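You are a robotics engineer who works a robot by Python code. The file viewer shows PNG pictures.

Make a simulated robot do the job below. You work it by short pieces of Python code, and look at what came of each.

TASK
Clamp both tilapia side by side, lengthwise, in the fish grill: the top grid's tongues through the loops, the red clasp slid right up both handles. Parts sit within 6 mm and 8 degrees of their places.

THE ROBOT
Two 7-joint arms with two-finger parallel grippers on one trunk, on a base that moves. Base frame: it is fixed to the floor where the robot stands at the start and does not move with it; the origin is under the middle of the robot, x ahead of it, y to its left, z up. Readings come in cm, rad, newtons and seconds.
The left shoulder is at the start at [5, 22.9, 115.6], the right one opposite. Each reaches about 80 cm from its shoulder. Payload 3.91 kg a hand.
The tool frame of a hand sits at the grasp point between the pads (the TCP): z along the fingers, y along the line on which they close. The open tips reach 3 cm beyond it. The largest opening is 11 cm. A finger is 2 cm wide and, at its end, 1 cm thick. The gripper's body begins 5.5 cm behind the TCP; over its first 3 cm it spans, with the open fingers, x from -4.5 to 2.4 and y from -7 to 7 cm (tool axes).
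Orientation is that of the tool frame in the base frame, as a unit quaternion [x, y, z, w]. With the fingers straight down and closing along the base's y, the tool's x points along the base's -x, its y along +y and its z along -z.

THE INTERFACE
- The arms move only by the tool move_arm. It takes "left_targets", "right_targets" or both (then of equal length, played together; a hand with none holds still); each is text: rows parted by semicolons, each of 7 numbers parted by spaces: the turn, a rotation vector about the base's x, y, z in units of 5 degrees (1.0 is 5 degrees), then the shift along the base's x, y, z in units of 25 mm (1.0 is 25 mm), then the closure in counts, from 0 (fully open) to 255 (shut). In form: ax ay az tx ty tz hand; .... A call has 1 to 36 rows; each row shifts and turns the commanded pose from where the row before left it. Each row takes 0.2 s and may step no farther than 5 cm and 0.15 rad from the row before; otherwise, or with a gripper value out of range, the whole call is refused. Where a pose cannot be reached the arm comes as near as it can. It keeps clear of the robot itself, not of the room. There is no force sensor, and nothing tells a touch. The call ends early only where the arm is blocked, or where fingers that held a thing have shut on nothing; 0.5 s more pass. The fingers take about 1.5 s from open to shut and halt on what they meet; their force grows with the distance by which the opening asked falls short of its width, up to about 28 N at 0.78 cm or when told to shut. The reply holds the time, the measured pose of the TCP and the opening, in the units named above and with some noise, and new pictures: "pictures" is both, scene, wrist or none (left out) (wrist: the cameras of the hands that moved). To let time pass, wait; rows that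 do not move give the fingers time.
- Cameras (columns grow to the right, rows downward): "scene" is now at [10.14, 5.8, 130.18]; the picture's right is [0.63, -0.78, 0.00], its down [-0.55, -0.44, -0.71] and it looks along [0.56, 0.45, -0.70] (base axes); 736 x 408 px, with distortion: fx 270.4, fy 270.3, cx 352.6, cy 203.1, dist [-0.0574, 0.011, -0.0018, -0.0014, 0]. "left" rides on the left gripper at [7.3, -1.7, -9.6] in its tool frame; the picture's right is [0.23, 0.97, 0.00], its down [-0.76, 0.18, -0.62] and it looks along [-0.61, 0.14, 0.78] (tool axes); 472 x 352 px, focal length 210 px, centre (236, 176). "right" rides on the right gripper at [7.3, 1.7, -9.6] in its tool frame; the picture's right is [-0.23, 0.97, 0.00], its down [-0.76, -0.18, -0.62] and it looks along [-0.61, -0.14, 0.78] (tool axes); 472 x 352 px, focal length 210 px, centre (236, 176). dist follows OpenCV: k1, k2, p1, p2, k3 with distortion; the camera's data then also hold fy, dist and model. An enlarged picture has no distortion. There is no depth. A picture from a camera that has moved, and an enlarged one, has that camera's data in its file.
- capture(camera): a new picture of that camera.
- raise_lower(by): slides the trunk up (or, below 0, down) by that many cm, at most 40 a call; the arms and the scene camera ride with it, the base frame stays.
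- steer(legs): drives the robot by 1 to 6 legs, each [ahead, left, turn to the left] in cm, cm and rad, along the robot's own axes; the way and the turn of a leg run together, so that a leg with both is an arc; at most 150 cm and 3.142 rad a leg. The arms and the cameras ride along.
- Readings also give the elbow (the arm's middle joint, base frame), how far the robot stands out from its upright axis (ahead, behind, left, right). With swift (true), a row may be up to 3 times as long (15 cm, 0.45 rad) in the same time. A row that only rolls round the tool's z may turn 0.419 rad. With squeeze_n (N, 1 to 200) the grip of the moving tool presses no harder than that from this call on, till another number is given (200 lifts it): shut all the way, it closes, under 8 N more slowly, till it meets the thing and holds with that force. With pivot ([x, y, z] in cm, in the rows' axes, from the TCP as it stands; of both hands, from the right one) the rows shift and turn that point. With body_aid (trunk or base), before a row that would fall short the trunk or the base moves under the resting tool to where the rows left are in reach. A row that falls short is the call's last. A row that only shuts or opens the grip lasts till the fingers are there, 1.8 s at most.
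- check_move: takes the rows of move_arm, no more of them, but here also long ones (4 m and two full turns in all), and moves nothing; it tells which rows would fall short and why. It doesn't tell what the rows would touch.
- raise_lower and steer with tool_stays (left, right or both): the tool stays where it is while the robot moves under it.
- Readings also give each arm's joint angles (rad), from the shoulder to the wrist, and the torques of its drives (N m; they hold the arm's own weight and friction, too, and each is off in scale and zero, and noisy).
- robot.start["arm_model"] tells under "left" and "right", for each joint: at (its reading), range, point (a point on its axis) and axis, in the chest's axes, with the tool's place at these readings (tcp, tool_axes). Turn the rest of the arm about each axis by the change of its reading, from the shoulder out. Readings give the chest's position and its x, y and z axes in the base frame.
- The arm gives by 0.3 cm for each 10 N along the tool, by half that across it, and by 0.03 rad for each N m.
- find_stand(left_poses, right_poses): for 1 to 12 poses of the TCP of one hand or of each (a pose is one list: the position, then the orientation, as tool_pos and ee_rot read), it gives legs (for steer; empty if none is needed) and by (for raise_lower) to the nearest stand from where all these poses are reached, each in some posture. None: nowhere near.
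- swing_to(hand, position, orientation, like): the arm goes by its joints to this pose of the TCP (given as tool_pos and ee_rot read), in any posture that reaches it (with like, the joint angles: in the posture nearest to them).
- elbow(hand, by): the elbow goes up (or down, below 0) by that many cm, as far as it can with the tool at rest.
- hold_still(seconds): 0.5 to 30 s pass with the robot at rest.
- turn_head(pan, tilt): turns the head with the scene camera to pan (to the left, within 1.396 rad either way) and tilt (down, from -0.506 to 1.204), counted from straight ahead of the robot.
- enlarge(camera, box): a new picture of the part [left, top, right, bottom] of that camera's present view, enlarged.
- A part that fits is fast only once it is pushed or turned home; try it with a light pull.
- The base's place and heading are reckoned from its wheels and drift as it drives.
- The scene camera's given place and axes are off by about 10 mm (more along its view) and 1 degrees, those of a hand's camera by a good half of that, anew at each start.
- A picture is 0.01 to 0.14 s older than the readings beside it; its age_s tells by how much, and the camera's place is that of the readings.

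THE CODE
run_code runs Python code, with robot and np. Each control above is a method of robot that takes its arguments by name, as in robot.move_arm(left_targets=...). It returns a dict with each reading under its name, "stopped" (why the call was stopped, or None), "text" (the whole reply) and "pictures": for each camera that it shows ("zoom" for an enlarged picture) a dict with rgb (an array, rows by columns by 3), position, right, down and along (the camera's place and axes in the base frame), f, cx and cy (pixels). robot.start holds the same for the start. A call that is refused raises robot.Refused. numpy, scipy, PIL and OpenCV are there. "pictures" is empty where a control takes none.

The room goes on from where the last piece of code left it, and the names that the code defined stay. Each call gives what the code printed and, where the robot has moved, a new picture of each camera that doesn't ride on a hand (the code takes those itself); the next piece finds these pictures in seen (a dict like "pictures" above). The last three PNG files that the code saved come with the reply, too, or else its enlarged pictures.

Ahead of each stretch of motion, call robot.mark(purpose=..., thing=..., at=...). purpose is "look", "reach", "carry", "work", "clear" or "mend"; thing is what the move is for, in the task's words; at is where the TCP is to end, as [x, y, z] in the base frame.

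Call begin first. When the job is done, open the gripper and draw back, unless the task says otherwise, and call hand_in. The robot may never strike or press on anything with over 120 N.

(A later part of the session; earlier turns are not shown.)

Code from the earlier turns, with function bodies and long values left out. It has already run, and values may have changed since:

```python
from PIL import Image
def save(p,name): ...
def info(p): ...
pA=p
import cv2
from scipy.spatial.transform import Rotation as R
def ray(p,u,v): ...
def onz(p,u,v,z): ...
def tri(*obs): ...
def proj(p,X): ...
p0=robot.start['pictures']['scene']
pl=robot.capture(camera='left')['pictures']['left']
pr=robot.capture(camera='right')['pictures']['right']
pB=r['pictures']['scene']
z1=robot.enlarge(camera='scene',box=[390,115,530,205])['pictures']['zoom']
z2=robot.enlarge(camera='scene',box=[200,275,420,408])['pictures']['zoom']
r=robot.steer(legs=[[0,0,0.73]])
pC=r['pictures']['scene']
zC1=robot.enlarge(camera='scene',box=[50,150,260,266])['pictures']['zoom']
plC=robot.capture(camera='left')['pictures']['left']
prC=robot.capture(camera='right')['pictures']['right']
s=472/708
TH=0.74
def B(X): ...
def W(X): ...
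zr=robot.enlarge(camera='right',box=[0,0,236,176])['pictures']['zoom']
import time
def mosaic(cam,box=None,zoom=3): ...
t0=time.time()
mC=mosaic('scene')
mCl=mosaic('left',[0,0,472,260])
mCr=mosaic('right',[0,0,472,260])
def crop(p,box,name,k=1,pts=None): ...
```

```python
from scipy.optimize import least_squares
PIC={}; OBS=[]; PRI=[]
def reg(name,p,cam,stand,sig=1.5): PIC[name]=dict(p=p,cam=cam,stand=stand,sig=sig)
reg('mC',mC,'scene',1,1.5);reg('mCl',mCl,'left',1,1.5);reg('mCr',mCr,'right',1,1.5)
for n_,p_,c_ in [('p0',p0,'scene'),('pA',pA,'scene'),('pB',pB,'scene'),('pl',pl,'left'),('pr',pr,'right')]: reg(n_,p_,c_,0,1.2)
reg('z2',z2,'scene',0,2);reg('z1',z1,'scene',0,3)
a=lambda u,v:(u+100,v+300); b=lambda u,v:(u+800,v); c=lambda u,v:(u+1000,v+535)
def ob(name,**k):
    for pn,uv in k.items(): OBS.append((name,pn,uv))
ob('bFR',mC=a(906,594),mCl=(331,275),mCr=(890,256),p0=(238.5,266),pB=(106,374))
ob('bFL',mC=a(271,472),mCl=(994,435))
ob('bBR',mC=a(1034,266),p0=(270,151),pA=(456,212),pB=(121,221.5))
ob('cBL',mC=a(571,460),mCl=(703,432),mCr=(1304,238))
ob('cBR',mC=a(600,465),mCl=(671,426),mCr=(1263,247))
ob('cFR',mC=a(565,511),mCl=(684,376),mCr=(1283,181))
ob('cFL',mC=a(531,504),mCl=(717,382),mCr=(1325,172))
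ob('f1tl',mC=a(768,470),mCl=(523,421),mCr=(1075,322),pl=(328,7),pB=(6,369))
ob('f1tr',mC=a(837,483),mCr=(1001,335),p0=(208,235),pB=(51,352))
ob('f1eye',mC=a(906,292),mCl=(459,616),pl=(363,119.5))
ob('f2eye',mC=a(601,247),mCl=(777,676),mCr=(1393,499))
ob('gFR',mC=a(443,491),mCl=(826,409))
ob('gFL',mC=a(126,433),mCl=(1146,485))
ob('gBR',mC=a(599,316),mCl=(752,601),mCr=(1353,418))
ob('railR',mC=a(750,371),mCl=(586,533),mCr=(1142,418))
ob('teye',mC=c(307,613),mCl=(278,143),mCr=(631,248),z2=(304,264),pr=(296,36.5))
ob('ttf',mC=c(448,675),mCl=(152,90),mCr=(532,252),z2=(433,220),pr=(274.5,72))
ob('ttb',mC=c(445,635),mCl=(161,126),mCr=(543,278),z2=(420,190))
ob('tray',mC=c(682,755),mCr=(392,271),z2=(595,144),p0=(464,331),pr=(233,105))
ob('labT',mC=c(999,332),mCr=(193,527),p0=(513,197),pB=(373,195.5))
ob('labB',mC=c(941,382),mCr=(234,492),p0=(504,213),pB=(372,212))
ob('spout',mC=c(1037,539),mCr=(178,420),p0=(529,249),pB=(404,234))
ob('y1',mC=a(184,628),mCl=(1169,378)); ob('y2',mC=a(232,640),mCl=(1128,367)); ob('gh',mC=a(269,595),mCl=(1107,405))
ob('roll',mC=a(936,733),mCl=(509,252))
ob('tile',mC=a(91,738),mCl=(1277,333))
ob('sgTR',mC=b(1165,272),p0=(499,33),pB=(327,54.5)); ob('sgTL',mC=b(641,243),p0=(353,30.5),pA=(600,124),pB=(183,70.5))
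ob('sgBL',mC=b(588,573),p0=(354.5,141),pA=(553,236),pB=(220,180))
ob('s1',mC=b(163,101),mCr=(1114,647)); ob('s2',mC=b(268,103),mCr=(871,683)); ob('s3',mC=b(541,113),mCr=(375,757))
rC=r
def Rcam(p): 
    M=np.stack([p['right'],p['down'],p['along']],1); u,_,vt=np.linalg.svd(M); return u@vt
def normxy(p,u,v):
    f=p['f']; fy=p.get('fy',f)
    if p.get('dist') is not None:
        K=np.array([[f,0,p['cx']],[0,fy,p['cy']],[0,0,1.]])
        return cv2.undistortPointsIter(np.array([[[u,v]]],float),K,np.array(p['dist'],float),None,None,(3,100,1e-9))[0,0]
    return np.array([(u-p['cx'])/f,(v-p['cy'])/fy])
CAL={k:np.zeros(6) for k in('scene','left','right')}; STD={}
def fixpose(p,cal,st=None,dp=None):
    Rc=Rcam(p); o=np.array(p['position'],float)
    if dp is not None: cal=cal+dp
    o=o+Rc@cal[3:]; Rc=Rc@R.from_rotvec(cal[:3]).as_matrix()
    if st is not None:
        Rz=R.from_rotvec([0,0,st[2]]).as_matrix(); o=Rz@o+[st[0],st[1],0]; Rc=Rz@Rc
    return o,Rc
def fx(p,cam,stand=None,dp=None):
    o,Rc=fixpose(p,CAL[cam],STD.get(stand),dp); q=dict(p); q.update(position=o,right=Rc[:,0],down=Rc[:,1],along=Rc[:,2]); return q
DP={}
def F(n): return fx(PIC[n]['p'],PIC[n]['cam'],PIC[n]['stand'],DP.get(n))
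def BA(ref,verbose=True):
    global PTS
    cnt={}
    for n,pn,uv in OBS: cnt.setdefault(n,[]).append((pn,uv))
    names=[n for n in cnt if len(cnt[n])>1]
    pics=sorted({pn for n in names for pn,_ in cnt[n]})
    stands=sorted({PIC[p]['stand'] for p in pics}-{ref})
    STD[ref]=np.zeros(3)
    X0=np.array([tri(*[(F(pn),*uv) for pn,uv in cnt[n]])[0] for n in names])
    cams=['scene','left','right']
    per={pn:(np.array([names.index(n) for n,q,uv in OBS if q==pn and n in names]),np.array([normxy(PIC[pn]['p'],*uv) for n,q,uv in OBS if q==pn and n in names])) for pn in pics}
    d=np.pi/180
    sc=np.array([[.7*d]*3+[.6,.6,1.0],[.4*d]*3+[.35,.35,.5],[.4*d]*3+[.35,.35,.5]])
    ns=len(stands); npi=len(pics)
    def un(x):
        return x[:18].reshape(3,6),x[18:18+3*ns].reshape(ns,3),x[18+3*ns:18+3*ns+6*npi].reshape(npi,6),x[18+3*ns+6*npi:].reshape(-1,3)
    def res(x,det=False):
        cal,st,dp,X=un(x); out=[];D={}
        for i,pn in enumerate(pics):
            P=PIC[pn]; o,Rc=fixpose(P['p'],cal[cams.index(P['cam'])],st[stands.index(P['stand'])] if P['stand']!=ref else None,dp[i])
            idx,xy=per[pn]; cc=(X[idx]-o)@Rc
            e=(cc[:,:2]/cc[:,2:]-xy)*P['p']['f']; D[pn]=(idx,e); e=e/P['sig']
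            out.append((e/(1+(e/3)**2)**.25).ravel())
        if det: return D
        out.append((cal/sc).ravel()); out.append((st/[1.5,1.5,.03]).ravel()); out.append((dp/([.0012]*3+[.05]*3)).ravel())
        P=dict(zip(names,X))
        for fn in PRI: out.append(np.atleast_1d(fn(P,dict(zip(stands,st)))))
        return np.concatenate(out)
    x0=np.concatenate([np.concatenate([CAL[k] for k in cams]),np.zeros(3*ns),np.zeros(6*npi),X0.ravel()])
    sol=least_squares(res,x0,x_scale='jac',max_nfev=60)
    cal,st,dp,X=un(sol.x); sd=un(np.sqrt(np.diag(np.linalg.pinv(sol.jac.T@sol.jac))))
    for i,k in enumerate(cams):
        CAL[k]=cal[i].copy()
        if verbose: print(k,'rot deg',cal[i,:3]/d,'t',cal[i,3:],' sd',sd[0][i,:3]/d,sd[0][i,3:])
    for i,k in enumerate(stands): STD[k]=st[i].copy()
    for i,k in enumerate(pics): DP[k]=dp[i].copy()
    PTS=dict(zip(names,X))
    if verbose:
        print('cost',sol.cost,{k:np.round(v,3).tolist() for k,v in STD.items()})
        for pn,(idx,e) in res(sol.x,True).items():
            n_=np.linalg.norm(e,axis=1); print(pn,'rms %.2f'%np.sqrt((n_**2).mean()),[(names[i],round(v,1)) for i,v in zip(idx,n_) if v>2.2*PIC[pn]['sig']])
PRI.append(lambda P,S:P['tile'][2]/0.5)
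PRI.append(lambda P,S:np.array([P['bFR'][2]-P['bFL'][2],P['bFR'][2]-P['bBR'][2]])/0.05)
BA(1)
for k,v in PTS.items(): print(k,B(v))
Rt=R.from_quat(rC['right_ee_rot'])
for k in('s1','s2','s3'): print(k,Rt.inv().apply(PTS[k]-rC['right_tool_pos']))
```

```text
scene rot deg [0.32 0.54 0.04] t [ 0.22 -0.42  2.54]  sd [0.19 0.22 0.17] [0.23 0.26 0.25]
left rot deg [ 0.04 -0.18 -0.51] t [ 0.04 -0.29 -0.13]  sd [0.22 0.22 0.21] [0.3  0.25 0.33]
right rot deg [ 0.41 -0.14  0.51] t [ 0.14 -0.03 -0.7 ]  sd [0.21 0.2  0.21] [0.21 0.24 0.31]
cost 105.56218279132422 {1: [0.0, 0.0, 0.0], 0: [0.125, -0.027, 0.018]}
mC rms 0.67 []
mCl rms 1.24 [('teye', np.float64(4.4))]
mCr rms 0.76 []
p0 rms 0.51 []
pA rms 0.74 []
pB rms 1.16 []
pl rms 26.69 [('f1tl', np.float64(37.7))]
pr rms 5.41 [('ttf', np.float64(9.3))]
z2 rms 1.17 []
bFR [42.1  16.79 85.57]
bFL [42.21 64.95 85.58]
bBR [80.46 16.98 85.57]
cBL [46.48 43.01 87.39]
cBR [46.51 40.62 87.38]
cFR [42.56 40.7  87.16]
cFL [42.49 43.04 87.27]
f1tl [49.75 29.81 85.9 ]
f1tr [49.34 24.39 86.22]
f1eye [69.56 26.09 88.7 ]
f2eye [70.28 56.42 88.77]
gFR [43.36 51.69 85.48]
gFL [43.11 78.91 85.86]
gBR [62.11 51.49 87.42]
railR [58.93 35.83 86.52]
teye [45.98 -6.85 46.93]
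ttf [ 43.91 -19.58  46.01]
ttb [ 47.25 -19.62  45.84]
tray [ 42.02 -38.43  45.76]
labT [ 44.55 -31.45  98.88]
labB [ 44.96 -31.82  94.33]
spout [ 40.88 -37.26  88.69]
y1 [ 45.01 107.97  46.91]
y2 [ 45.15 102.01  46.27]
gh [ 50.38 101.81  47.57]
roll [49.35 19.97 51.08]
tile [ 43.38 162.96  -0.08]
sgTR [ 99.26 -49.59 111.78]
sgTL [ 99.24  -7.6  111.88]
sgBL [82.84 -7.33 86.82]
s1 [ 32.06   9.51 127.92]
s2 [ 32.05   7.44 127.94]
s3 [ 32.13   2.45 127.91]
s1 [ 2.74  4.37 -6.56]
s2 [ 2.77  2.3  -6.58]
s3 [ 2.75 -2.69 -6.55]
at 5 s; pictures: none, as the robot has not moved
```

```python
OBS[:]=[o for o in OBS if not((o[0]=='f1tl' and o[1]=='pl') or o[1]=='pr')]
ob('f1tr',pl=(328,7))
def scr(P,S):
    q=[R.from_quat(rC['right_ee_rot']).inv().apply(P[k]-rC['right_tool_pos']) for k in('s2','s3')]
    return np.array([(q[0][1]+q[1][1])/0.1,(q[0][0]-2.42)/0.12])
PRI.append(scr)
BA(1)
for k in ['bFR','bFL','bBR','cBL','cBR','cFR','cFL','gFR','gFL','gBR','f1eye','f2eye','spout']: print(k,B(PTS[k]))
for k in('s1','s2','s3'): print(k,Rt.inv().apply(PTS[k]-rC['right_tool_pos']))
def ortho(p,z,nr,lr,k,name=None,grid=5):
    ns=np.arange(nr[1],nr[0],-1/k); ls=np.arange(lr[1],lr[0],-1/k)
    L,N=np.meshgrid(ls,ns); c_,s_=np.cos(TH),np.sin(TH)
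    X=np.stack([c_*N-s_*L,s_*N+c_*L,np.full_like(N,z)],-1).reshape(-1,3)
    if p.get('dist') is not None: uv=proj(p,X)
    else:
        cc=(X-p['position'])@np.stack([p['right'],p['down'],p['along']],1); uv=cc[:,:2]/np.maximum(cc[:,2:],1e-3)*p['f']+[p['cx'],p['cy']]
    uv=(uv.reshape(N.shape+(2,))-0.5).astype(np.float32)
    im=cv2.remap(np.ascontiguousarray(p['rgb']).astype(np.uint8),uv[...,0],uv[...,1],cv2.INTER_LINEAR)
    if grid:
        ov=im.copy()
        for n in np.arange(np.ceil(nr[0]/grid)*grid,nr[1],grid):
            y=int(round((nr[1]-n)*k)); cv2.line(ov,(0,y),(im.shape[1],y),(255,0,255),1)
        for l in np.arange(np.ceil(lr[0]/grid)*grid,lr[1],grid):
            x=int(round((lr[1]-l)*k)); cv2.line(ov,(x,0),(x,im.shape[0]),(255,0,255),1)
        im=cv2.addWeighted(ov,.22,im,.78,0)
        for n in np.arange(np.ceil(nr[0]/grid)*grid,nr[1],grid): cv2.putText(im,'%g'%n,(2,int((nr[1]-n)*k)+4),0,.4,(0,0,255),1)
        for l in np.arange(np.ceil(lr[0]/grid)*grid,lr[1],grid): cv2.putText(im,'%g'%l,(int((lr[1]-l)*k)-9,11),0,.4,(0,0,255),1)
    if name: Image.fromarray(im).save(name)
    return im
_=ortho(F('mC'),85,(30,105),(-100,135),6,'a.png',10)
_=ortho(F('p0'),85,(30,105),(-100,20),8,'b.png',10)
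_=ortho(F('pr'),0,(-60,60),(-120,10),7,'c.png',10)
```

```text
scene rot deg [0.26 0.49 0.  ] t [ 0.09 -0.51  2.67]  sd [0.19 0.21 0.16] [0.1  0.25 0.23]
left rot deg [ 0.03 -0.14 -0.54] t [ 0.11 -0.2   0.18]  sd [0.21 0.21 0.2 ] [0.26 0.23 0.29]
right rot deg [ 0.49 -0.11  0.42] t [ 0.4   0.12 -0.55]  sd [0.2 0.2 0.2] [0.08 0.19 0.24]
cost 25.325474165195565 {1: [0.0, 0.0, 0.0], 0: [0.165, -0.029, 0.018]}
mC rms 0.66 []
mCl rms 1.19 [('teye', np.float64(4.3))]
mCr rms 0.74 []
p0 rms 0.52 []
pA rms 0.69 []
pB rms 1.06 []
pl rms 0.37 []
z2 rms 1.03 []
bFR [42.29 16.99 85.45]
bFL [42.34 65.13 85.46]
bBR [80.66 17.17 85.45]
cBL [46.59 43.16 87.36]
cBR [46.63 40.79 87.34]
cFR [42.68 40.87 87.12]
cFL [42.61 43.19 87.25]
gFR [43.46 51.81 85.47]
gFL [43.13 78.82 85.95]
gBR [62.17 51.63 87.39]
f1eye [69.89 26.25 88.44]
f2eye [70.31 56.54 88.74]
spout [ 41.24 -37.39  88.36]
s1 [ 2.45  4.59 -6.51]
s2 [ 2.47  2.51 -6.52]
s3 [ 2.45 -2.52 -6.5 ]
at 5 s; pictures: a.png, b.png, c.png
```

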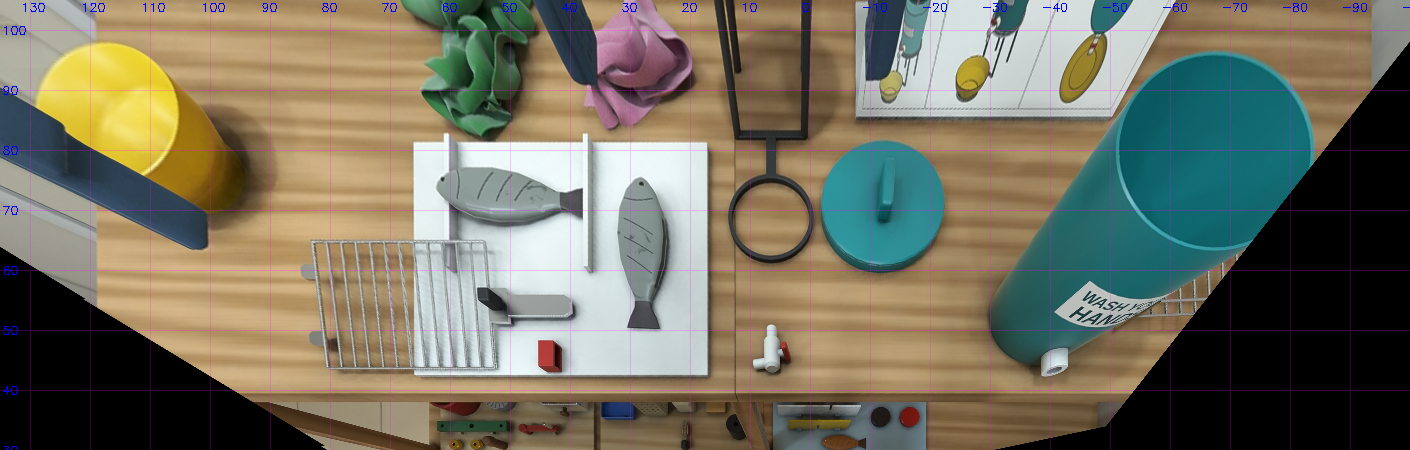

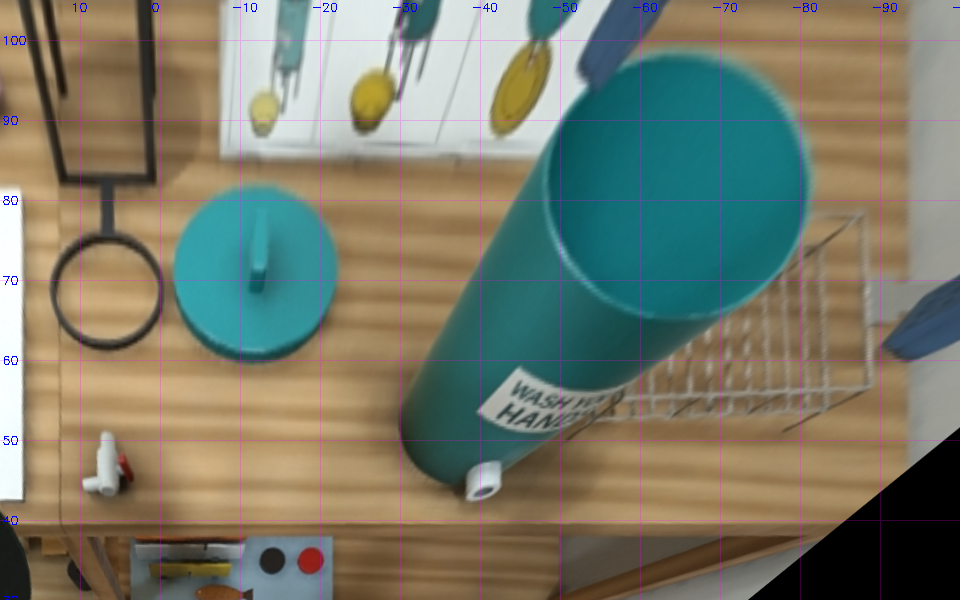

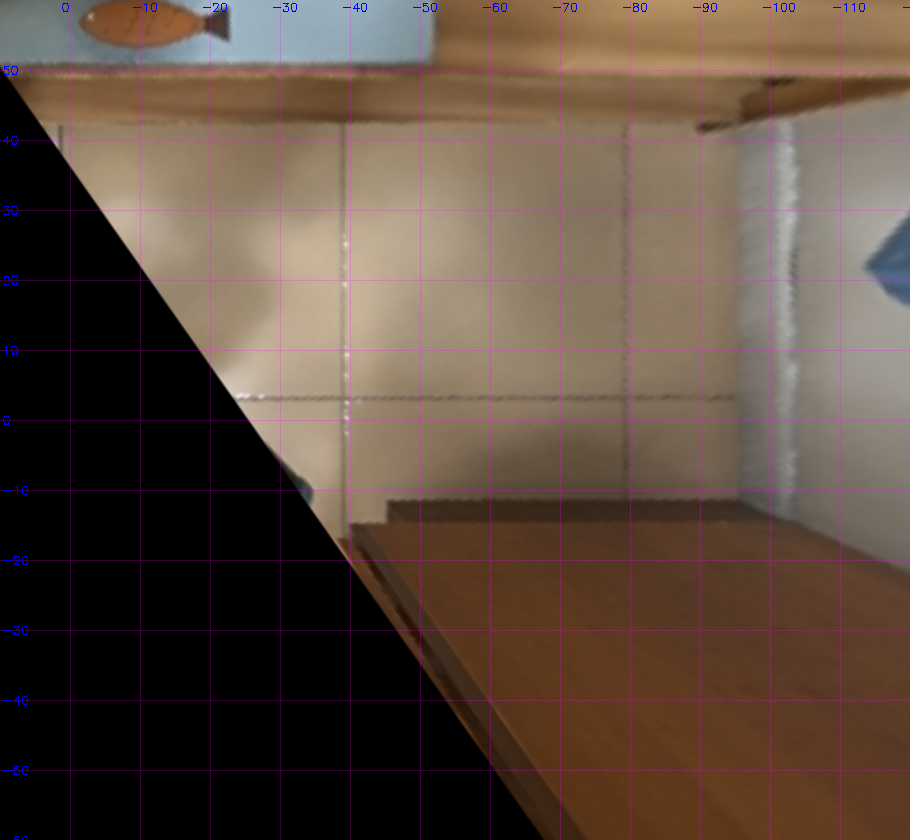

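```python
robot.mark(purpose="look", thing="room for the base beside the fish grill", at=[22.3,27.3,121.4])
r=robot.turn_head(pan=-0.75,tilt=1.15)
pD=r['pictures']['scene']; print(info(pD))
reg('pD',pD,'scene',1,1.2)
_=ortho(F('pD'),0,(-50,60),(-100,50),7,'a.png',10)
```

```text
{'position': [8.71, 2.0, 127.17], 'right': [-0.0, -1.0, 0.0], 'down': [-0.913, 0.0, -0.408], 'along': [0.408, -0.0, -0.913], 'f': 270.4, 'cx': 352.6, 'cy': 203.1, 'fy': 270.3, 'dist': [-0.057, 0.011, -0.002, -0.001, 0.0], 'model': 'radial', 'age_s': 0.017}
at 7 s; pictures: scene, a.png
```

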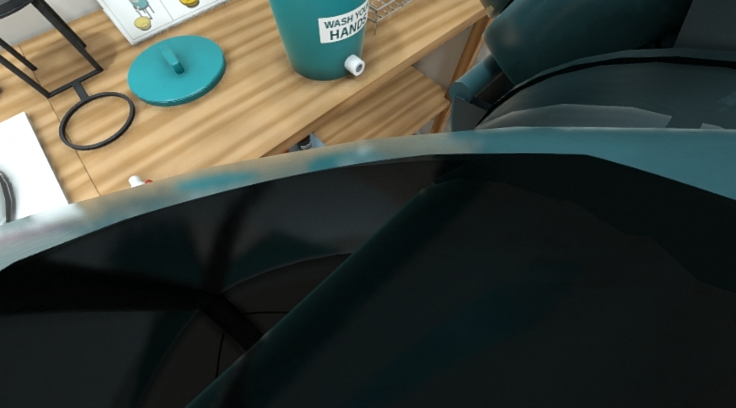

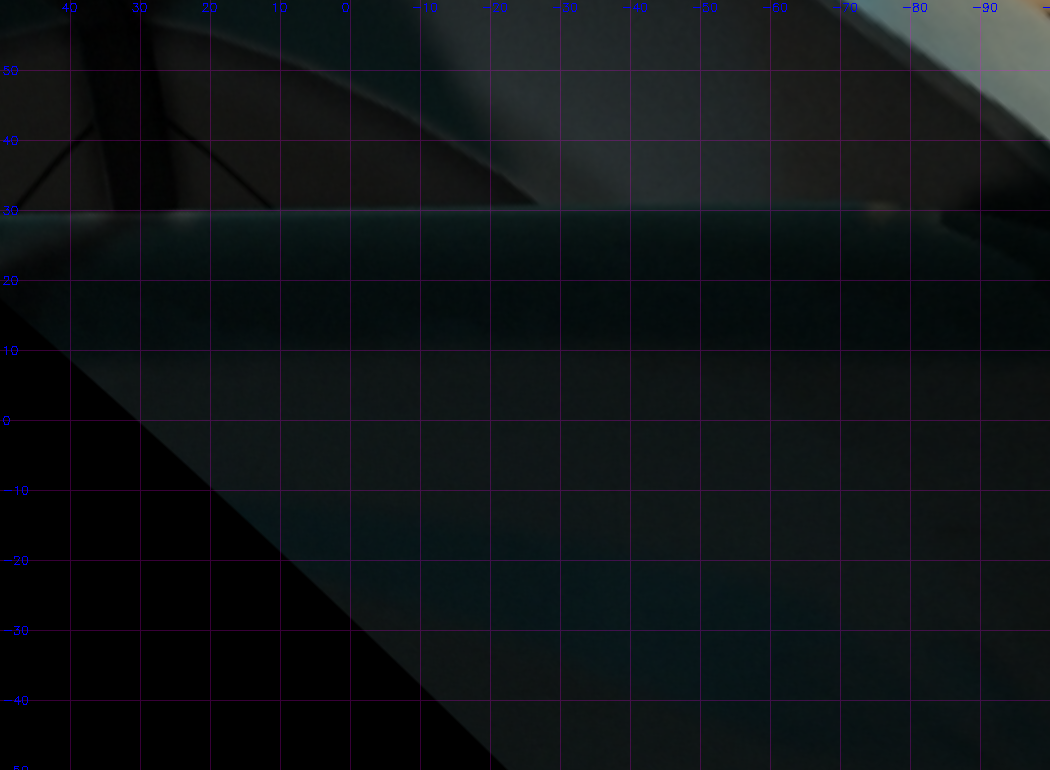

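```python
z=robot.enlarge(camera='right',box=[110,0,210,75])['pictures']['zoom']
for zz in (5,15,25,35): print(zz,B(onz(F('mCr'),445,12,zz)),B(onz(F('mCr'),505,0,zz)), onz(fx(p0,'scene'),330,401,zz))
def qtool(yaw,tilt=None):
    # fingers down; yaw=0: closing along l, camera on the robot's side; tilt: rotation vector (deg) in bench axes
    Rr=R.from_rotvec([0,0,TH+np.radians(yaw)])*R.from_quat([0,1,0,0])
    if tilt is not None: Rr=R.from_rotvec(np.radians(W(tilt)))*Rr
    return Rr
for tl in ([0,0,0],[-10,-15,0]):
    poses=[list(W([60.5,-67,zz]))+list(qtool(0,tl).as_quat()) for zz in (89,100,112)]
    fs=robot.find_stand(right_poses=poses); print(fs['text'])
```

```text
5 [ 16.03 -31.59   5.  ] [ 16.77 -21.91   5.  ] [21.92 24.99  5.  ]
15 [ 16.94 -28.52  15.  ] [ 17.62 -19.61  15.  ] [21.12 23.54 15.  ]
25 [ 17.84 -25.45  25.  ] [ 18.47 -17.3   25.  ] [20.31 22.1  25.  ]
35 [ 18.75 -22.38  35.  ] [ 19.32 -15.    35.  ] [19.51 20.66 35.  ]
legs: None
by: None
legs: [[7.5, -7.5, 0.0], [0.0, 0.0, 0.524]]
by: 0.0
at 7 s; pictures: scene, 068_zoom.png
```

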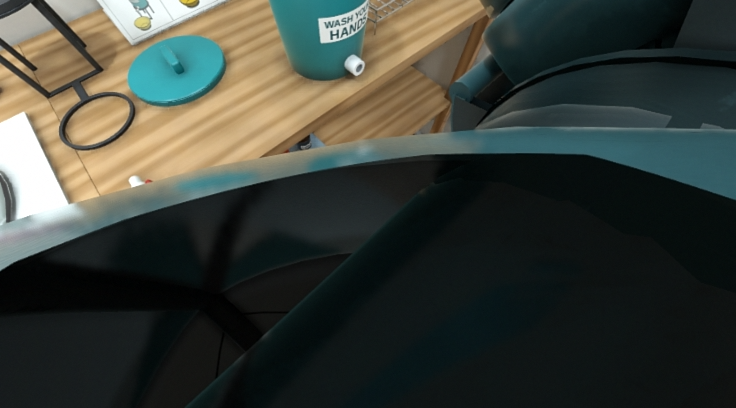

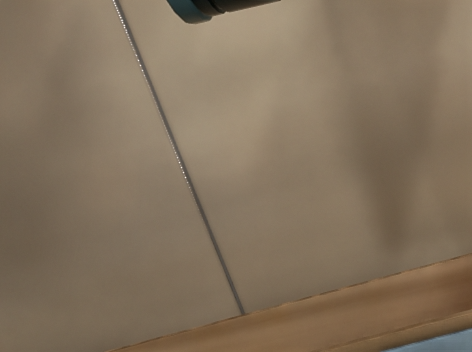

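```python
AM=robot.start['arm_model']
def fk(side,q):
    m=AM[side]; Rr=np.eye(3); t=np.zeros(3); pts=[]
    for i in range(7):
        pt=np.array(m['point'][i]); pts.append(Rr@pt+t)
        Ri=R.from_rotvec(np.array(m['axis'][i])*(q[i]-m['at'][i])).as_matrix()
        t=t+Rr@(pt-Ri@pt); Rr=Rr@Ri
    return Rr@np.array(m['tcp'])+t, Rr@np.array(m['tool_axes']).T, pts
def ik(side,pos,Rm,q0,w=0.3):
    lo,hi=np.array(AM[side]['range']).T
    def f(q):
        p,Rq,_=fk(side,q); return np.concatenate([p-pos,30*R.from_matrix(Rq@Rm.T).as_rotvec(),w*(q-q0)])
    s=least_squares(f,np.clip(q0,lo+.06,hi-.06),bounds=(lo+.05,hi-.05)); return s.x,np.linalg.norm(s.fun[:6])
def chestT(n,l,h,z=115.7):
    return W([n,l,z]),R.from_rotvec([0,0,TH+h]).as_matrix()
def simpath(side,q,stand,way,steps=10):
    o,Rc=chestT(*stand); q=np.array(q,float)
    p,Rq,_=fk(side,q); P0=o+Rc@p; R0=R.from_matrix(Rc@Rq)
    for pb,Rw in way:
        P1=W(pb); rv=(Rw*R0.inv()).as_rotvec(); em=0
        for s_ in np.linspace(0,1,steps+1)[1:]:
            q,e=ik(side,Rc.T@(P0+(P1-P0)*s_-o),Rc.T@(R.from_rotvec(rv*s_)*R0).as_matrix(),q); em=max(em,e)
        print('  ',pb,'err %.2f'%em,'q',q,'elbow',B(o+Rc@fk(side,q)[2][3]))
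        P0,R0=P1,Rw
    return q
print('basket feet',[B(onz(F('z1'),u,v,85)) for u,v in [(187,401),(479,264)]])
for zz in (90,90.5,91): print(zz,[B(onz(F('z1'),u,v,zz)) for u,v in [(200,322),(507,191),(515,95)]],B(onz(F('p0'),611,151,zz)))
for zz in (87.5,88): print(zz,[B(onz(F('z1'),u,v,zz)) for u,v in [(194,362),(493,229)]])
for zz in (101,102,103): print('bucket rim',zz,B(onz(F('mC'),*c(893,85),zz)),B(onz(F('mC'),*c(1150,280),zz)),B(onz(F('mCr'),130,580,zz)),B(onz(F('mCr'),262,652,zz)))
for st in [(8.5,-10,0.016),(8.5,-10,0.25)]:
    print(st)
    simpath('right',r['right_joint angles'],st,[([50,-35,118],qtool(-90,[0,-10,0])),([58,-66,108],qtool(-179,[0,-20,0])),([60,-67,89.5],qtool(-180,[0,-20,0])),([59,-67,111],qtool(-180,[0,-20,0]))])
```

```text
basket feet [array([ 49.89, -50.79,  85.  ]), array([ 51.13, -77.86,  85.  ])]
90 [array([ 50.68, -51.34,  90.  ]), array([ 51.76, -78.98,  90.  ]), array([ 60.96, -91.75,  90.  ])] [ 70.68 -77.24  90.  ]
90.5 [array([ 50.2 , -50.79,  90.5 ]), array([ 51.27, -78.08,  90.5 ]), array([ 60.35, -90.7 ,  90.5 ])] [ 69.95 -76.27  90.5 ]
91 [array([ 49.72, -50.24,  91.  ]), array([ 50.77, -77.19,  91.  ]), array([ 59.74, -89.64,  91.  ])] [ 69.21 -75.31  91.  ]
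87.5 [array([ 50.28, -51.11,  87.5 ]), array([ 51.36, -78.33,  87.5 ])]
88 [array([ 49.83, -50.6 ,  88.  ]), array([ 50.9 , -77.49,  88.  ])]
bucket rim 101 [ 61.38 -33.11 101.  ] [ 47.28 -37.31 101.  ] [ 46.61 -35.96 101.  ] [ 54.8  -32.16 101.  ]
bucket rim 102 [ 59.75 -31.86 102.  ] [ 46.14 -35.92 102.  ] [ 45.98 -34.54 102.  ] [ 53.91 -30.87 102.  ]
bucket rim 103 [ 58.12 -30.62 103.  ] [ 45.   -34.53 103.  ] [ 45.35 -33.12 103.  ] [ 53.01 -29.58 103.  ]
(8.5, -10, 0.016)
   [50, -35, 118] err 0.00 q [ 1.99  0.98 -1.38  1.89 -1.31  1.9  -0.6 ] elbow [ 31.3  -57.27 123.64]
   [58, -66, 108] err 0.00 q [ 1.78  1.35 -1.5   1.29 -1.59  1.5  -0.07] elbow [ 22.78 -62.51 117.68]
   [60, -67, 89.5] err 0.00 q [ 1.43  1.29 -1.66  1.17 -1.47  1.   -0.12] elbow [ 24.63 -61.91 114.02]
   [59, -67, 111] err 0.00 q [ 1.85  1.28 -1.49  1.16 -1.6   1.57 -0.11] elbow [ 24.65 -61.78 118.79]
(8.5, -10, 0.25)
   [50, -35, 118] err 0.00 q [ 2.32  1.31 -1.65  2.05 -1.23  1.96 -0.54] elbow [ 33.33 -57.72 122.25]
   [58, -66, 108] err 0.00 q [ 2.25  1.74 -1.78  1.42 -1.73  1.66 -0.1 ] elbow [ 24.52 -61.43 113.39]
   [60, -67, 89.5] err 0.00 q [ 2.1   1.73 -2.26  1.32 -1.56  1.04 -0.14] elbow [ 24.49 -61.4  112.93]
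   [59, -67, 111] err 0.00 q [ 2.3   1.65 -1.77  1.3  -1.73  1.72 -0.13] elbow [ 26.48 -61.09 114.99]
at 7 s; pictures: none, as the robot has not moved
```

```python
robot.mark(purpose="reach", thing="fish grill", at=W([60,-67,89.5]).round(1).tolist())
r=robot.steer(legs=[[8.2,-10,0]])
print(r['stopped'])
r=robot.turn_head(pan=-0.45,tilt=0.65)
print(r['text']); print(B(r['chest position']))
mE=mosaic('scene'); reg('mE',mE,'scene',2)
mEr=mosaic('right',[0,0,472,300]); reg('mEr',mEr,'right',2)
crop(mE,[1100,400,2200,1000],'a.png'); save(mEr,'b.png')
```

```text
None
t: 10.3
left_tool_pos: [9.14, 48.51, 118.44]
left_ee_rot: [-0.366, 0.931, 0.002, 0.0]
left_finger_gap: 11.01
left_joint angles: [0.187, 2.08, 0.206, 1.925, 2.192, -1.74, 0.415]
left_joint torques: [5.65, 6.28, 4.24, -4.99, -0.02, -0.04, -0.13]
left_elbow: [-18.12, 37.03, 131.08]
right_tool_pos: [35.16, 25.31, 121.34]
right_ee_rot: [-0.365, 0.931, 0.001, -0.001]
right_finger_gap: 11.0
right_joint angles: [1.991, 0.063, -1.239, 1.487, -1.154, 1.932, -1.569]
right_joint torques: [13.11, 1.48, 5.92, -3.4, 0.15, -0.01, 0.01]
right_elbow: [52.68, 3.55, 128.75]
trunk travel left (down, up): [-37.6, 12.7]
robot x, y, heading: [12.96, -1.79, 0.75]
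stands out: [40.4, 29.5, 57.0, 29.5]
chest position: [12.7, -1.93, 115.58]
chest axes: [[0.7336, 0.6796, 0.0], [-0.6796, 0.7336, 0.0], [0.0, 0.0, 1.0]]
head pan, tilt: [-0.45, 0.649]
[  8.08  -9.99 115.58]
at 10 s; pictures: scene, a.png, b.png
```

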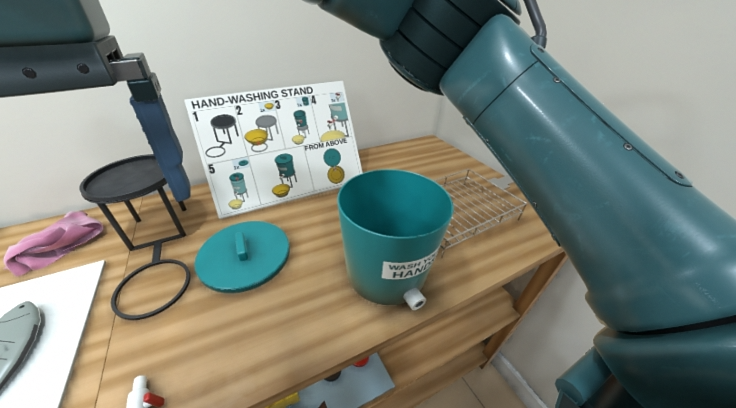

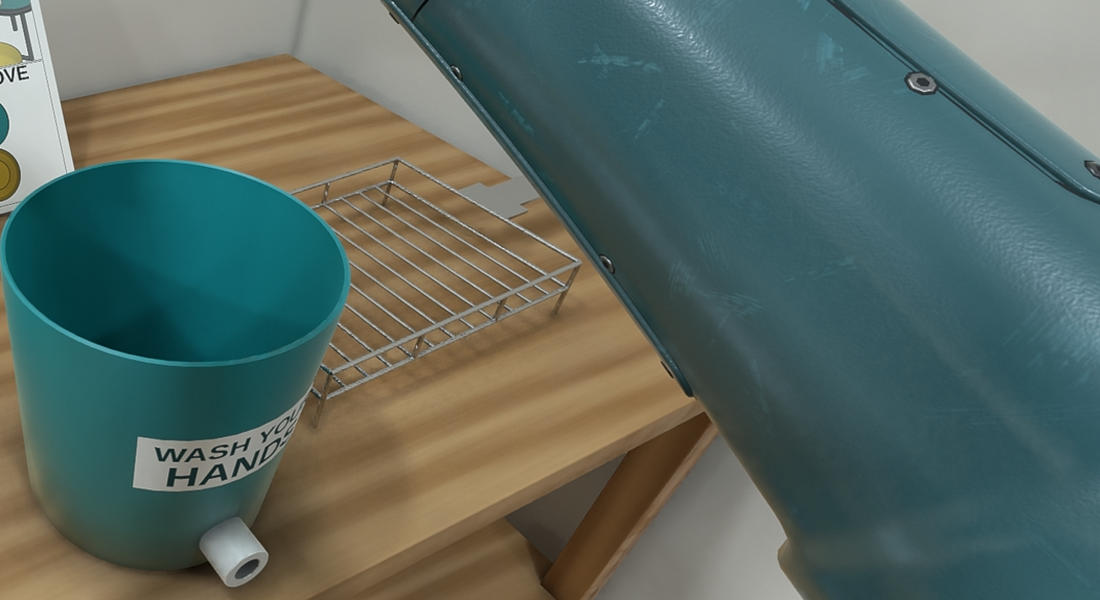

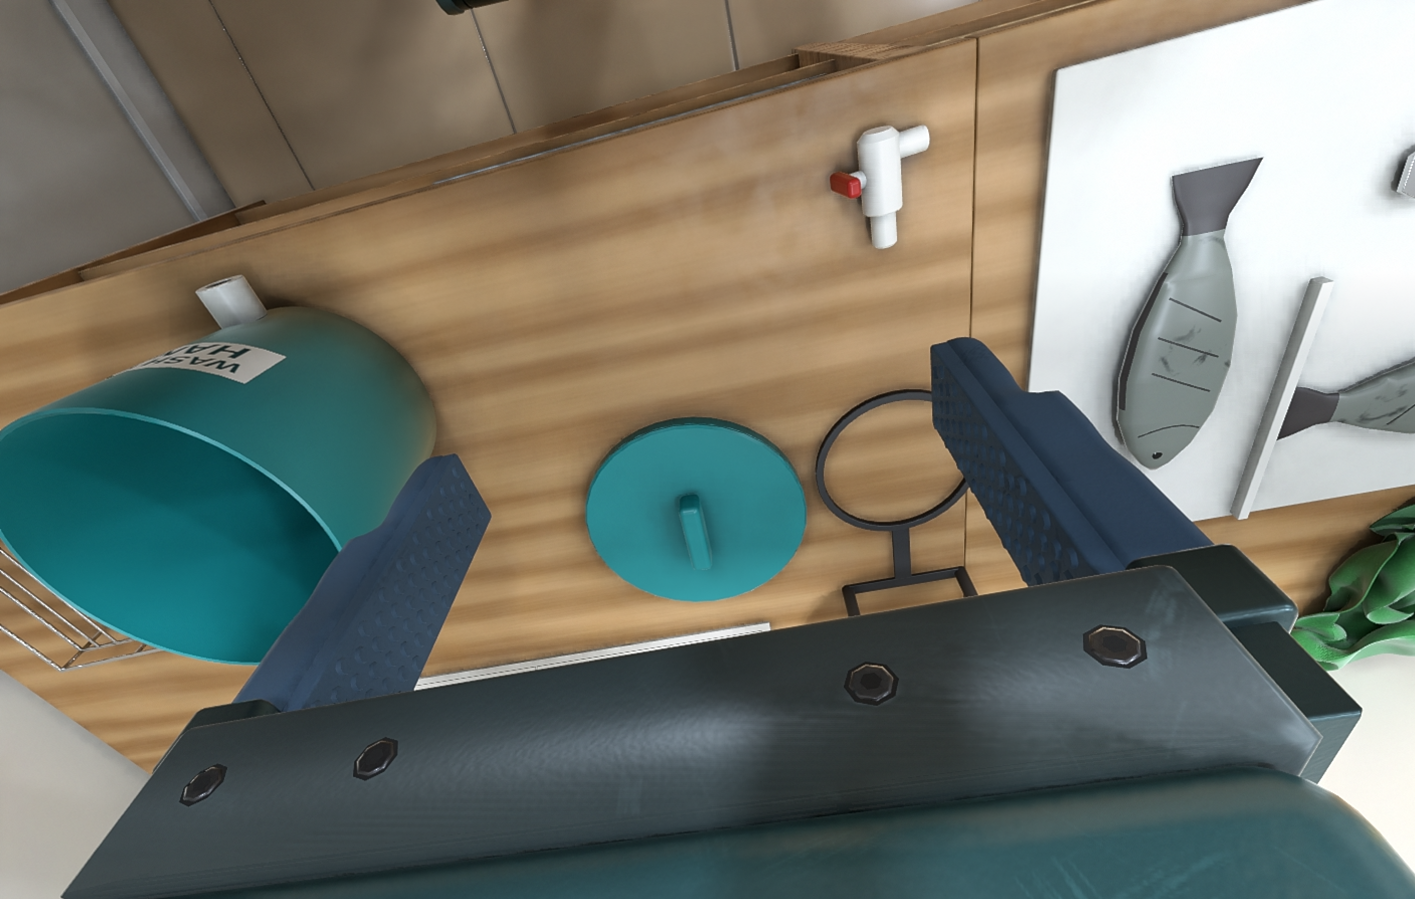

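```python
from scipy.spatial.transform import Slerp
from scipy.ndimage import gaussian_filter1d
GR={'left':0,'right':0}
def state(n=1):
    global S
    rs=[robot.capture(camera='left') for _ in range(n)]
    return rs[-1]
def pose(side,rr=None):
    rr=rr or r
    return np.array(rr[side+'_tool_pos'],float),R.from_quat(rr[side+'_ee_rot'])
def dense(side,way,smooth=0):
    P,Rr=pose(side); Ps=[P];Rs=[Rr]
    for pb,Rw in way:
        P1=W(pb); Rw=Rr if Rw is None else Rw
        rv=(Rw*Rr.inv()).as_rotvec(); m=max(4,int(np.ceil(max(np.linalg.norm(P1-P)/0.1,np.linalg.norm(rv)/0.003))))
        for s_ in np.linspace(0,1,m+1)[1:]: Ps.append(P+(P1-P)*s_); Rs.append(R.from_rotvec(rv*s_)*Rr)
        P,Rr=P1,Rw
    Ps=np.array(Ps); Rs=R.concatenate(Rs)
    if smooth:
        k=min(len(Ps)-1,int(smooth*40)); ext=np.vstack([2*Ps[0]-Ps[k:0:-1],Ps,2*Ps[-1]-Ps[-2:-k-2:-1]])
        Ps2=gaussian_filter1d(ext,smooth*10,axis=0)[k:k+len(Ps)]; Ps2[0]=Ps[0]; Ps2[-1]=Ps[-1]; Ps=Ps2
    return Ps,Rs
def cost(Ps,Rs,v,w):
    return np.concatenate([[0],np.cumsum(np.maximum(np.linalg.norm(np.diff(Ps,axis=0),axis=1)/v,(Rs[1:]*Rs[:-1].inv()).magnitude()/w)+1e-9)])
def plan(v=3.5,w=0.13,smooth=0,grip=None,minrows=1,**ways):
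    D={s:dense(s,wy,smooth) for s,wy in ways.items()}
    C={s:cost(*D[s],v,w) for s in D}
    tot=max(c_[-1] for c_ in C.values()); n=max(minrows,int(np.ceil(tot+(1 if tot>2 else 0))))
    wt=np.ones(n)
    if tot>2: wt[0]=wt[-1]=.5
    u=np.concatenate([[0],np.cumsum(wt)/wt.sum()]); out={}
    for s in D:
        Ps,Rs=D[s]; cc=C[s]/C[s][-1]; uu=np.clip(u,0,1)
        Pp=np.stack([np.interp(uu,cc,Ps[:,i]) for i in range(3)],1); Rp=Slerp(cc,Rs)(uu)
        g1=(grip or {}).get(s,GR[s]); rows=[]
        for i in range(n):
            rv=np.degrees((Rp[i+1]*Rp[i].inv()).as_rotvec())/5; dt=(Pp[i+1]-Pp[i])/2.5
            g=g1(u[i+1]) if callable(g1) else g1
            rows.append(' '.join('%.4f'%x for x in [*rv,*dt])+' %d'%round(g))
        out[s+'_targets']=rows
    return out
def check(pl_):
    t=robot.check_move(**{k:'; '.join(v) for k,v in pl_.items()})['text']; print(len(list(pl_.values())[0]),'rows:',t)
def show():
    for s in('left','right'):
        P,Rr=pose(s); print(s,B(P),'z',B(Rr.apply([0,0,1])).round(3).tolist(),'x',B(Rr.apply([1,0,0])).round(3).tolist(),'gap',r[s+'_finger_gap'],'q',r[s+'_joint angles'],'tq',r[s+'_joint torques'],'elb',B(r[s+'_elbow']))
    print('t',r['t'],'stopped',r['stopped'],'chest',B(r['chest position']))
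def go(pl_,**kw):
    global r
    r=robot.move_arm(**{k:'; '.join(v) for k,v in pl_.items()},**kw)
    for k,v in pl_.items(): GR[k.split('_')[0]]=int(v[-1].split()[-1])
    show()
def cnt(gap): return int(round(255*(1-gap/11)))
def mark(purpose,thing,pb): robot.mark(purpose=purpose,thing=thing,at=W(pb).round(1).tolist())
rE=r
P_=plan(right=[([50,-35,118],qtool(-90,[0,-10,0])),([56,-60,113],qtool(-160,[0,-18,0])),([57.5,-66,105],qtool(-178,[0,-20,0]))],smooth=3,grip={'right':cnt(5.8)})
check(P_)
```

```text
26 rows: every row is in reach
at 10 s; pictures: scene
```

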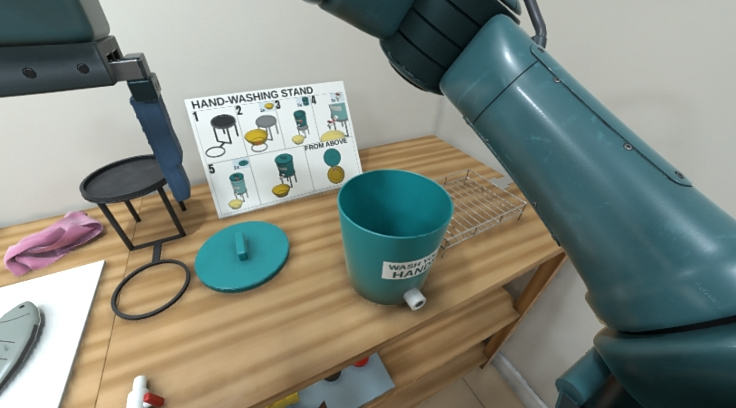

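```python
mark("reach","fish grill",[60,-67,89.5])
go(P_)
rF=r
mFr=mosaic('right',[0,0,472,290]); reg('mFr',mFr,'right',2)
mF=mosaic('scene',[170,60,620,330]); reg('mF',mF,'scene',2)
save(mFr,'a.png'); save(mF,'b.png')
```

```text
left [ 39.46  29.66 118.44] z [0.001, 0.004, -1.0] x [-1.0, -0.009, -0.001] gap 11.01 q [0.188, 2.079, 0.206, 1.927, 2.19, -1.74, 0.417] tq [5.34, 6.45, 4.29, -4.97, 0.0, -0.03, -0.13] elb [ 11.59  39.56 131.08]
right [ 57.51 -66.05 104.81] z [0.34, 0.001, -0.94] x [0.94, 0.036, 0.34] gap 5.75 q [1.911, 1.363, -1.768, 1.314, -1.522, 1.372, -0.082] tq [10.63, -2.64, 6.87, -0.86, 0.09, -0.41, 0.05] elb [ 21.69 -62.8  118.09]
t 15.9 stopped None chest [  8.07  -9.98 115.63]
at 16 s; pictures: scene, a.png, b.png
```

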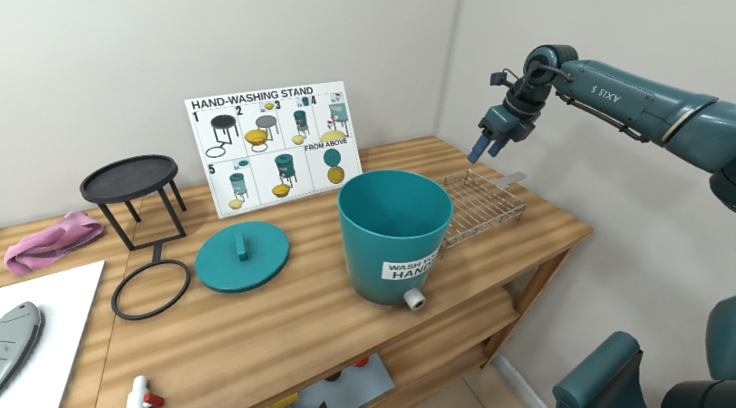

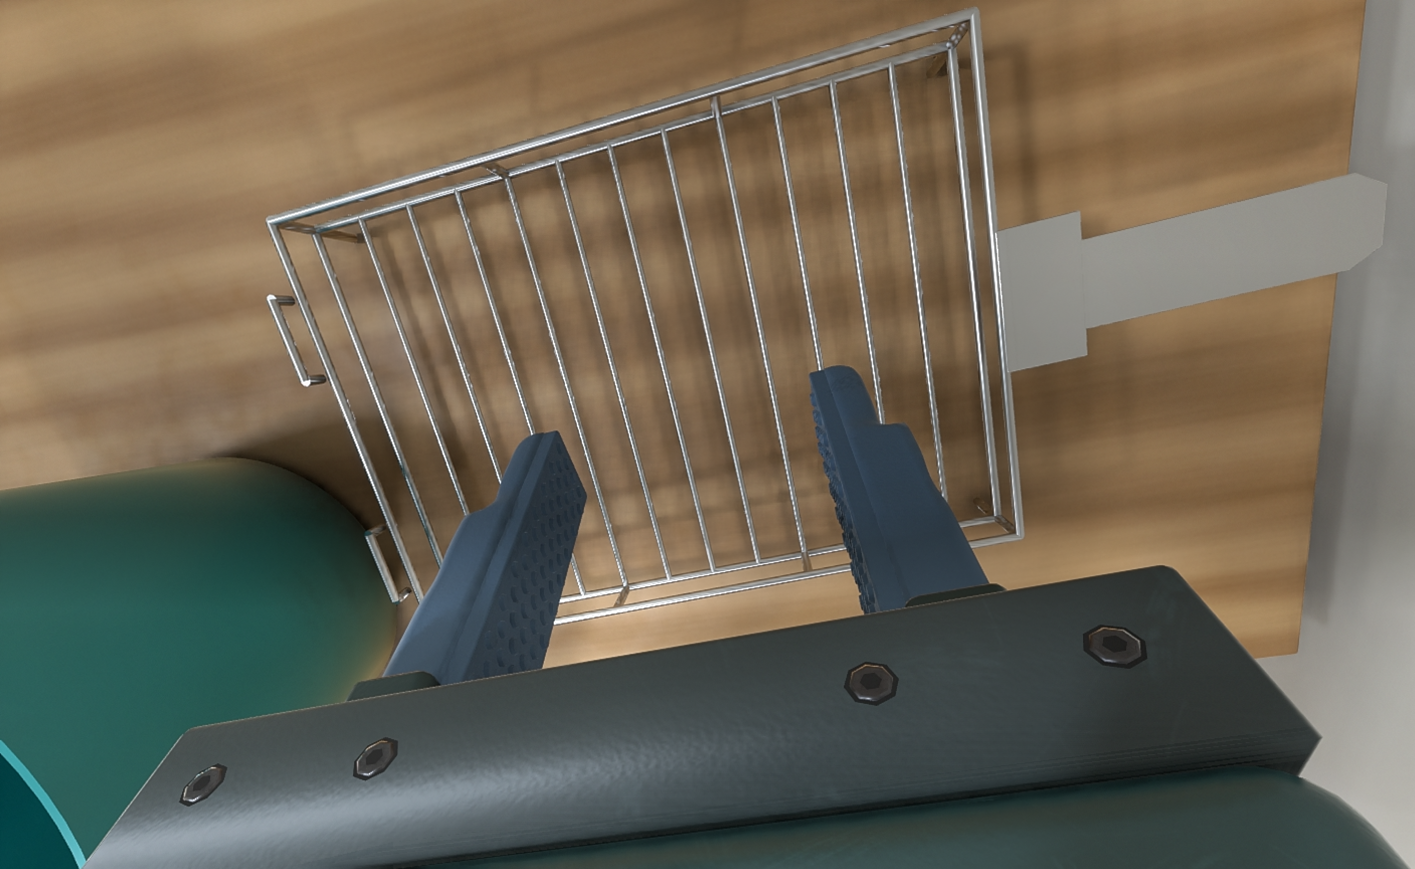

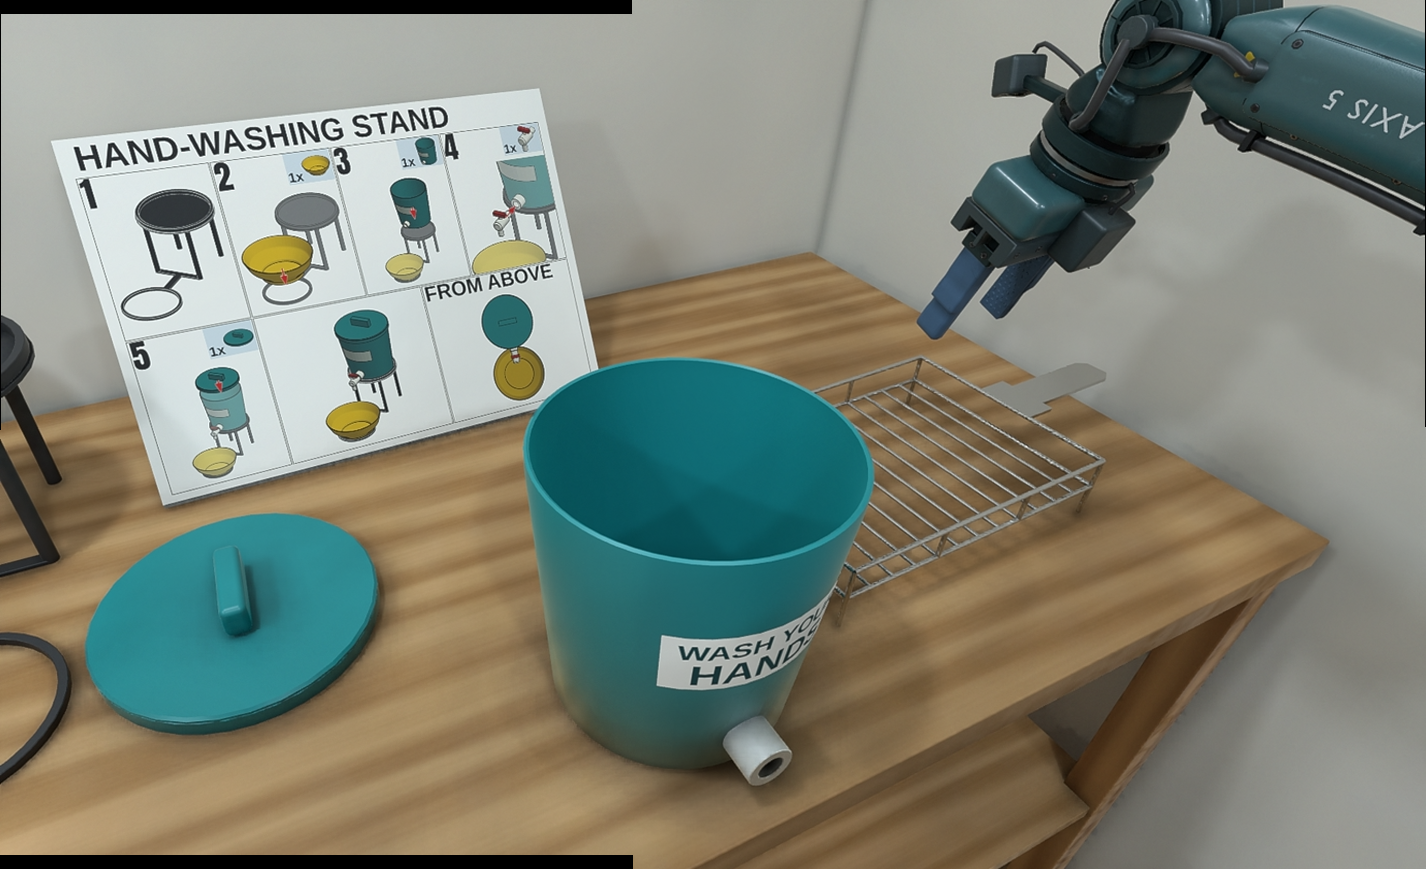

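```python
ob('bFR',mEr=(1057,70));ob('f1tl',mEr=(1262,158));ob('f1tr',mEr=(1172,177));ob('f1eye',mEr=(1157,455));ob('railR',mEr=(1323,282))
ob('labT',mEr=(246,383),mF=(661,636));ob('labB',mEr=(286,358),mF=(657,685));ob('spout',mF=(771,767))
ob('sgTL',mF=(51,141));ob('sgTR',mF=(540,88));ob('sgBL',mF=(163,504))
ob('kBR',mFr=(973,13),mF=(920,358),mEr=(62,668)); ob('kFR',mFr=(1019,537),mF=(1103,461),z1=(507,191)); ob('kFL',mF=(853,571),z1=(200,322))
ob('kbFR',mFr=(997,519),mF=(1090,487)); ob('kbBR',mFr=(952,45),mF=(915,380)); ob('kfFR',mFr=(981,503),mF=(1079,511))
ob('kp4t',mFr=(618,609),mF=(943,535));ob('kp4b',mFr=(627,587),mF=(938,556));ob('kp8t',mFr=(808,574),mF=(1028,497));ob('kp8b',mFr=(805,554),mF=(1020,519))
ob('kq8t',mFr=(715,90),mF=(851,381));ob('kq8b',mFr=(717,114),mF=(848,403))
ob('kh1',mFr=(1080,212),mF=(1003,382));ob('kh2',mFr=(1087,355),mF=(1050,409));ob('kh3',mFr=(1354,173),mF=(1078,362));ob('kh4',mFr=(1382,246),mF=(1105,371))
ob('tcFR',mFr=(1298,654),mF=(1329,541),pB=(549,178))
BA(2)
for k,v in PTS.items():
    if k[0]=='k' or k in('tcFR','bFR','spout'): print(k,B(v))
```

```text
scene rot deg [0.18 0.68 0.11] t [ 0.14 -0.55  2.77]  sd [0.13 0.12 0.11] [0.12 0.23 0.21]
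left rot deg [ 0.12 -0.31 -0.39] t [ 0.04 -0.08  0.42]  sd [0.18 0.15 0.15] [0.23 0.22 0.28]
right rot deg [ 0.6  -0.34  0.53] t [ 0.4   0.28 -0.38]  sd [0.15 0.1  0.15] [0.09 0.17 0.24]
cost 37.52986770796388 {1: [-0.276, -0.108, -0.0], 0: [-0.118, -0.151, 0.017], 2: [0.0, 0.0, 0.0]}
mC rms 0.69 []
mCl rms 1.19 [('teye', np.float64(4.3))]
mCr rms 0.78 []
mEr rms 0.64 []
mF rms 1.17 [('kh3', np.float64(4.1))]
mFr rms 0.61 []
p0 rms 0.59 []
pA rms 0.59 []
pB rms 1.13 []
pl rms 0.44 []
z1 rms 0.45 []
z2 rms 1.08 []
bFR [42.14 16.91 85.31]
spout [ 41.   -37.79  88.  ]
kBR [ 69.21 -76.8   90.56]
kFR [ 50.21 -77.41  90.83]
kFL [ 49.29 -50.51  90.82]
kbFR [ 50.17 -77.44  88.15]
kbBR [ 69.12 -76.8   88.2 ]
kfFR [ 50.15 -77.6   85.5 ]
kp4t [ 49.51 -59.49  90.39]
kp4b [ 49.59 -59.59  88.22]
kp8t [ 49.85 -68.46  90.53]
kp8b [ 49.88 -68.55  88.23]
kq8t [ 68.88 -67.85  90.53]
kq8b [ 68.73 -67.79  88.29]
kh1 [ 62.32 -79.99  90.89]
kh2 [ 57.26 -80.17  90.88]
kh3 [ 61.7  -88.8   91.08]
kh4 [ 59.18 -89.77  91.27]
tcFR [ 38.89 -93.29  85.16]
at 16 s; pictures: none, as the robot has not moved
```

```python
rim=[(524,452),(560,385),(680,357),(810,390),(874,470),(840,535),(720,565),(600,540),(540,495)]
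rim2=[(0,432),(70,407),(170,422),(260,467),(320,522),(250,663),(150,645),(50,595)]
for zz in (102,102.5,103):
  for nm,rr_ in(('mF',rim),('mEr',rim2)):
    Q=np.array([B(onz(F(nm),u,v,zz))[:2] for u,v in rr_]); s_=least_squares(lambda x:np.linalg.norm(Q-x[:2],axis=1)-x[2],[54,-40,10]); print(zz,nm,s_.x)
Rk=R.from_rotvec([0,0,np.radians(1.9)])*qtool(-180,[0,-20,0])
go(plan(right=[([58.75,-68.15,93.2],Rk)],v=3))
rG=r
mGr=mosaic('right',[0,0,472,290]); reg('mGr',mGr,'right',2)
def kpt(x,y,z,c0=(59.25,-63.65),yaw=1.9):
    # x towards the handle, y across
    a_=np.radians(yaw); return W([c0[0]+x*np.sin(a_)+y*np.cos(a_),c0[1]-x*np.cos(a_)+y*np.sin(a_),z])
pts=proj(F('mGr'),[kpt(2.25*k,y,88.2) for k in range(-3,7) for y in(-3,0,3)])
crop(mGr,[0,0,1415,860],'a.png',1,pts)
```

```text
102 mF [ 53.97 -39.43  10.25]
102 mEr [ 52.74 -40.4   10.12]
102.5 mF [ 53.41 -39.01  10.07]
102.5 mEr [ 52.46 -39.76   9.95]
103 mF [ 52.84 -38.58   9.89]
103 mEr [ 52.17 -39.13   9.78]
left [ 39.46  29.66 118.45] z [0.001, 0.004, -1.0] x [-1.0, -0.009, -0.001] gap 11.01 q [0.187, 2.08, 0.208, 1.923, 2.192, -1.74, 0.415] tq [5.3, 6.32, 4.21, -4.9, -0.01, -0.04, -0.11] elb [ 11.59  39.56 131.08]
right [ 58.51 -67.99  93.31] z [0.344, 0.006, -0.939] x [0.938, 0.034, 0.344] gap 5.75 q [1.721, 1.321, -1.925, 1.201, -1.398, 1.042, -0.187] tq [10.04, -1.49, 6.65, -2.19, 0.15, -0.5, -0.05] elb [ 23.02 -62.65 116.24]
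t 17.2 stopped None chest [  8.08  -9.99 115.53]
at 17 s; pictures: scene, a.png
```

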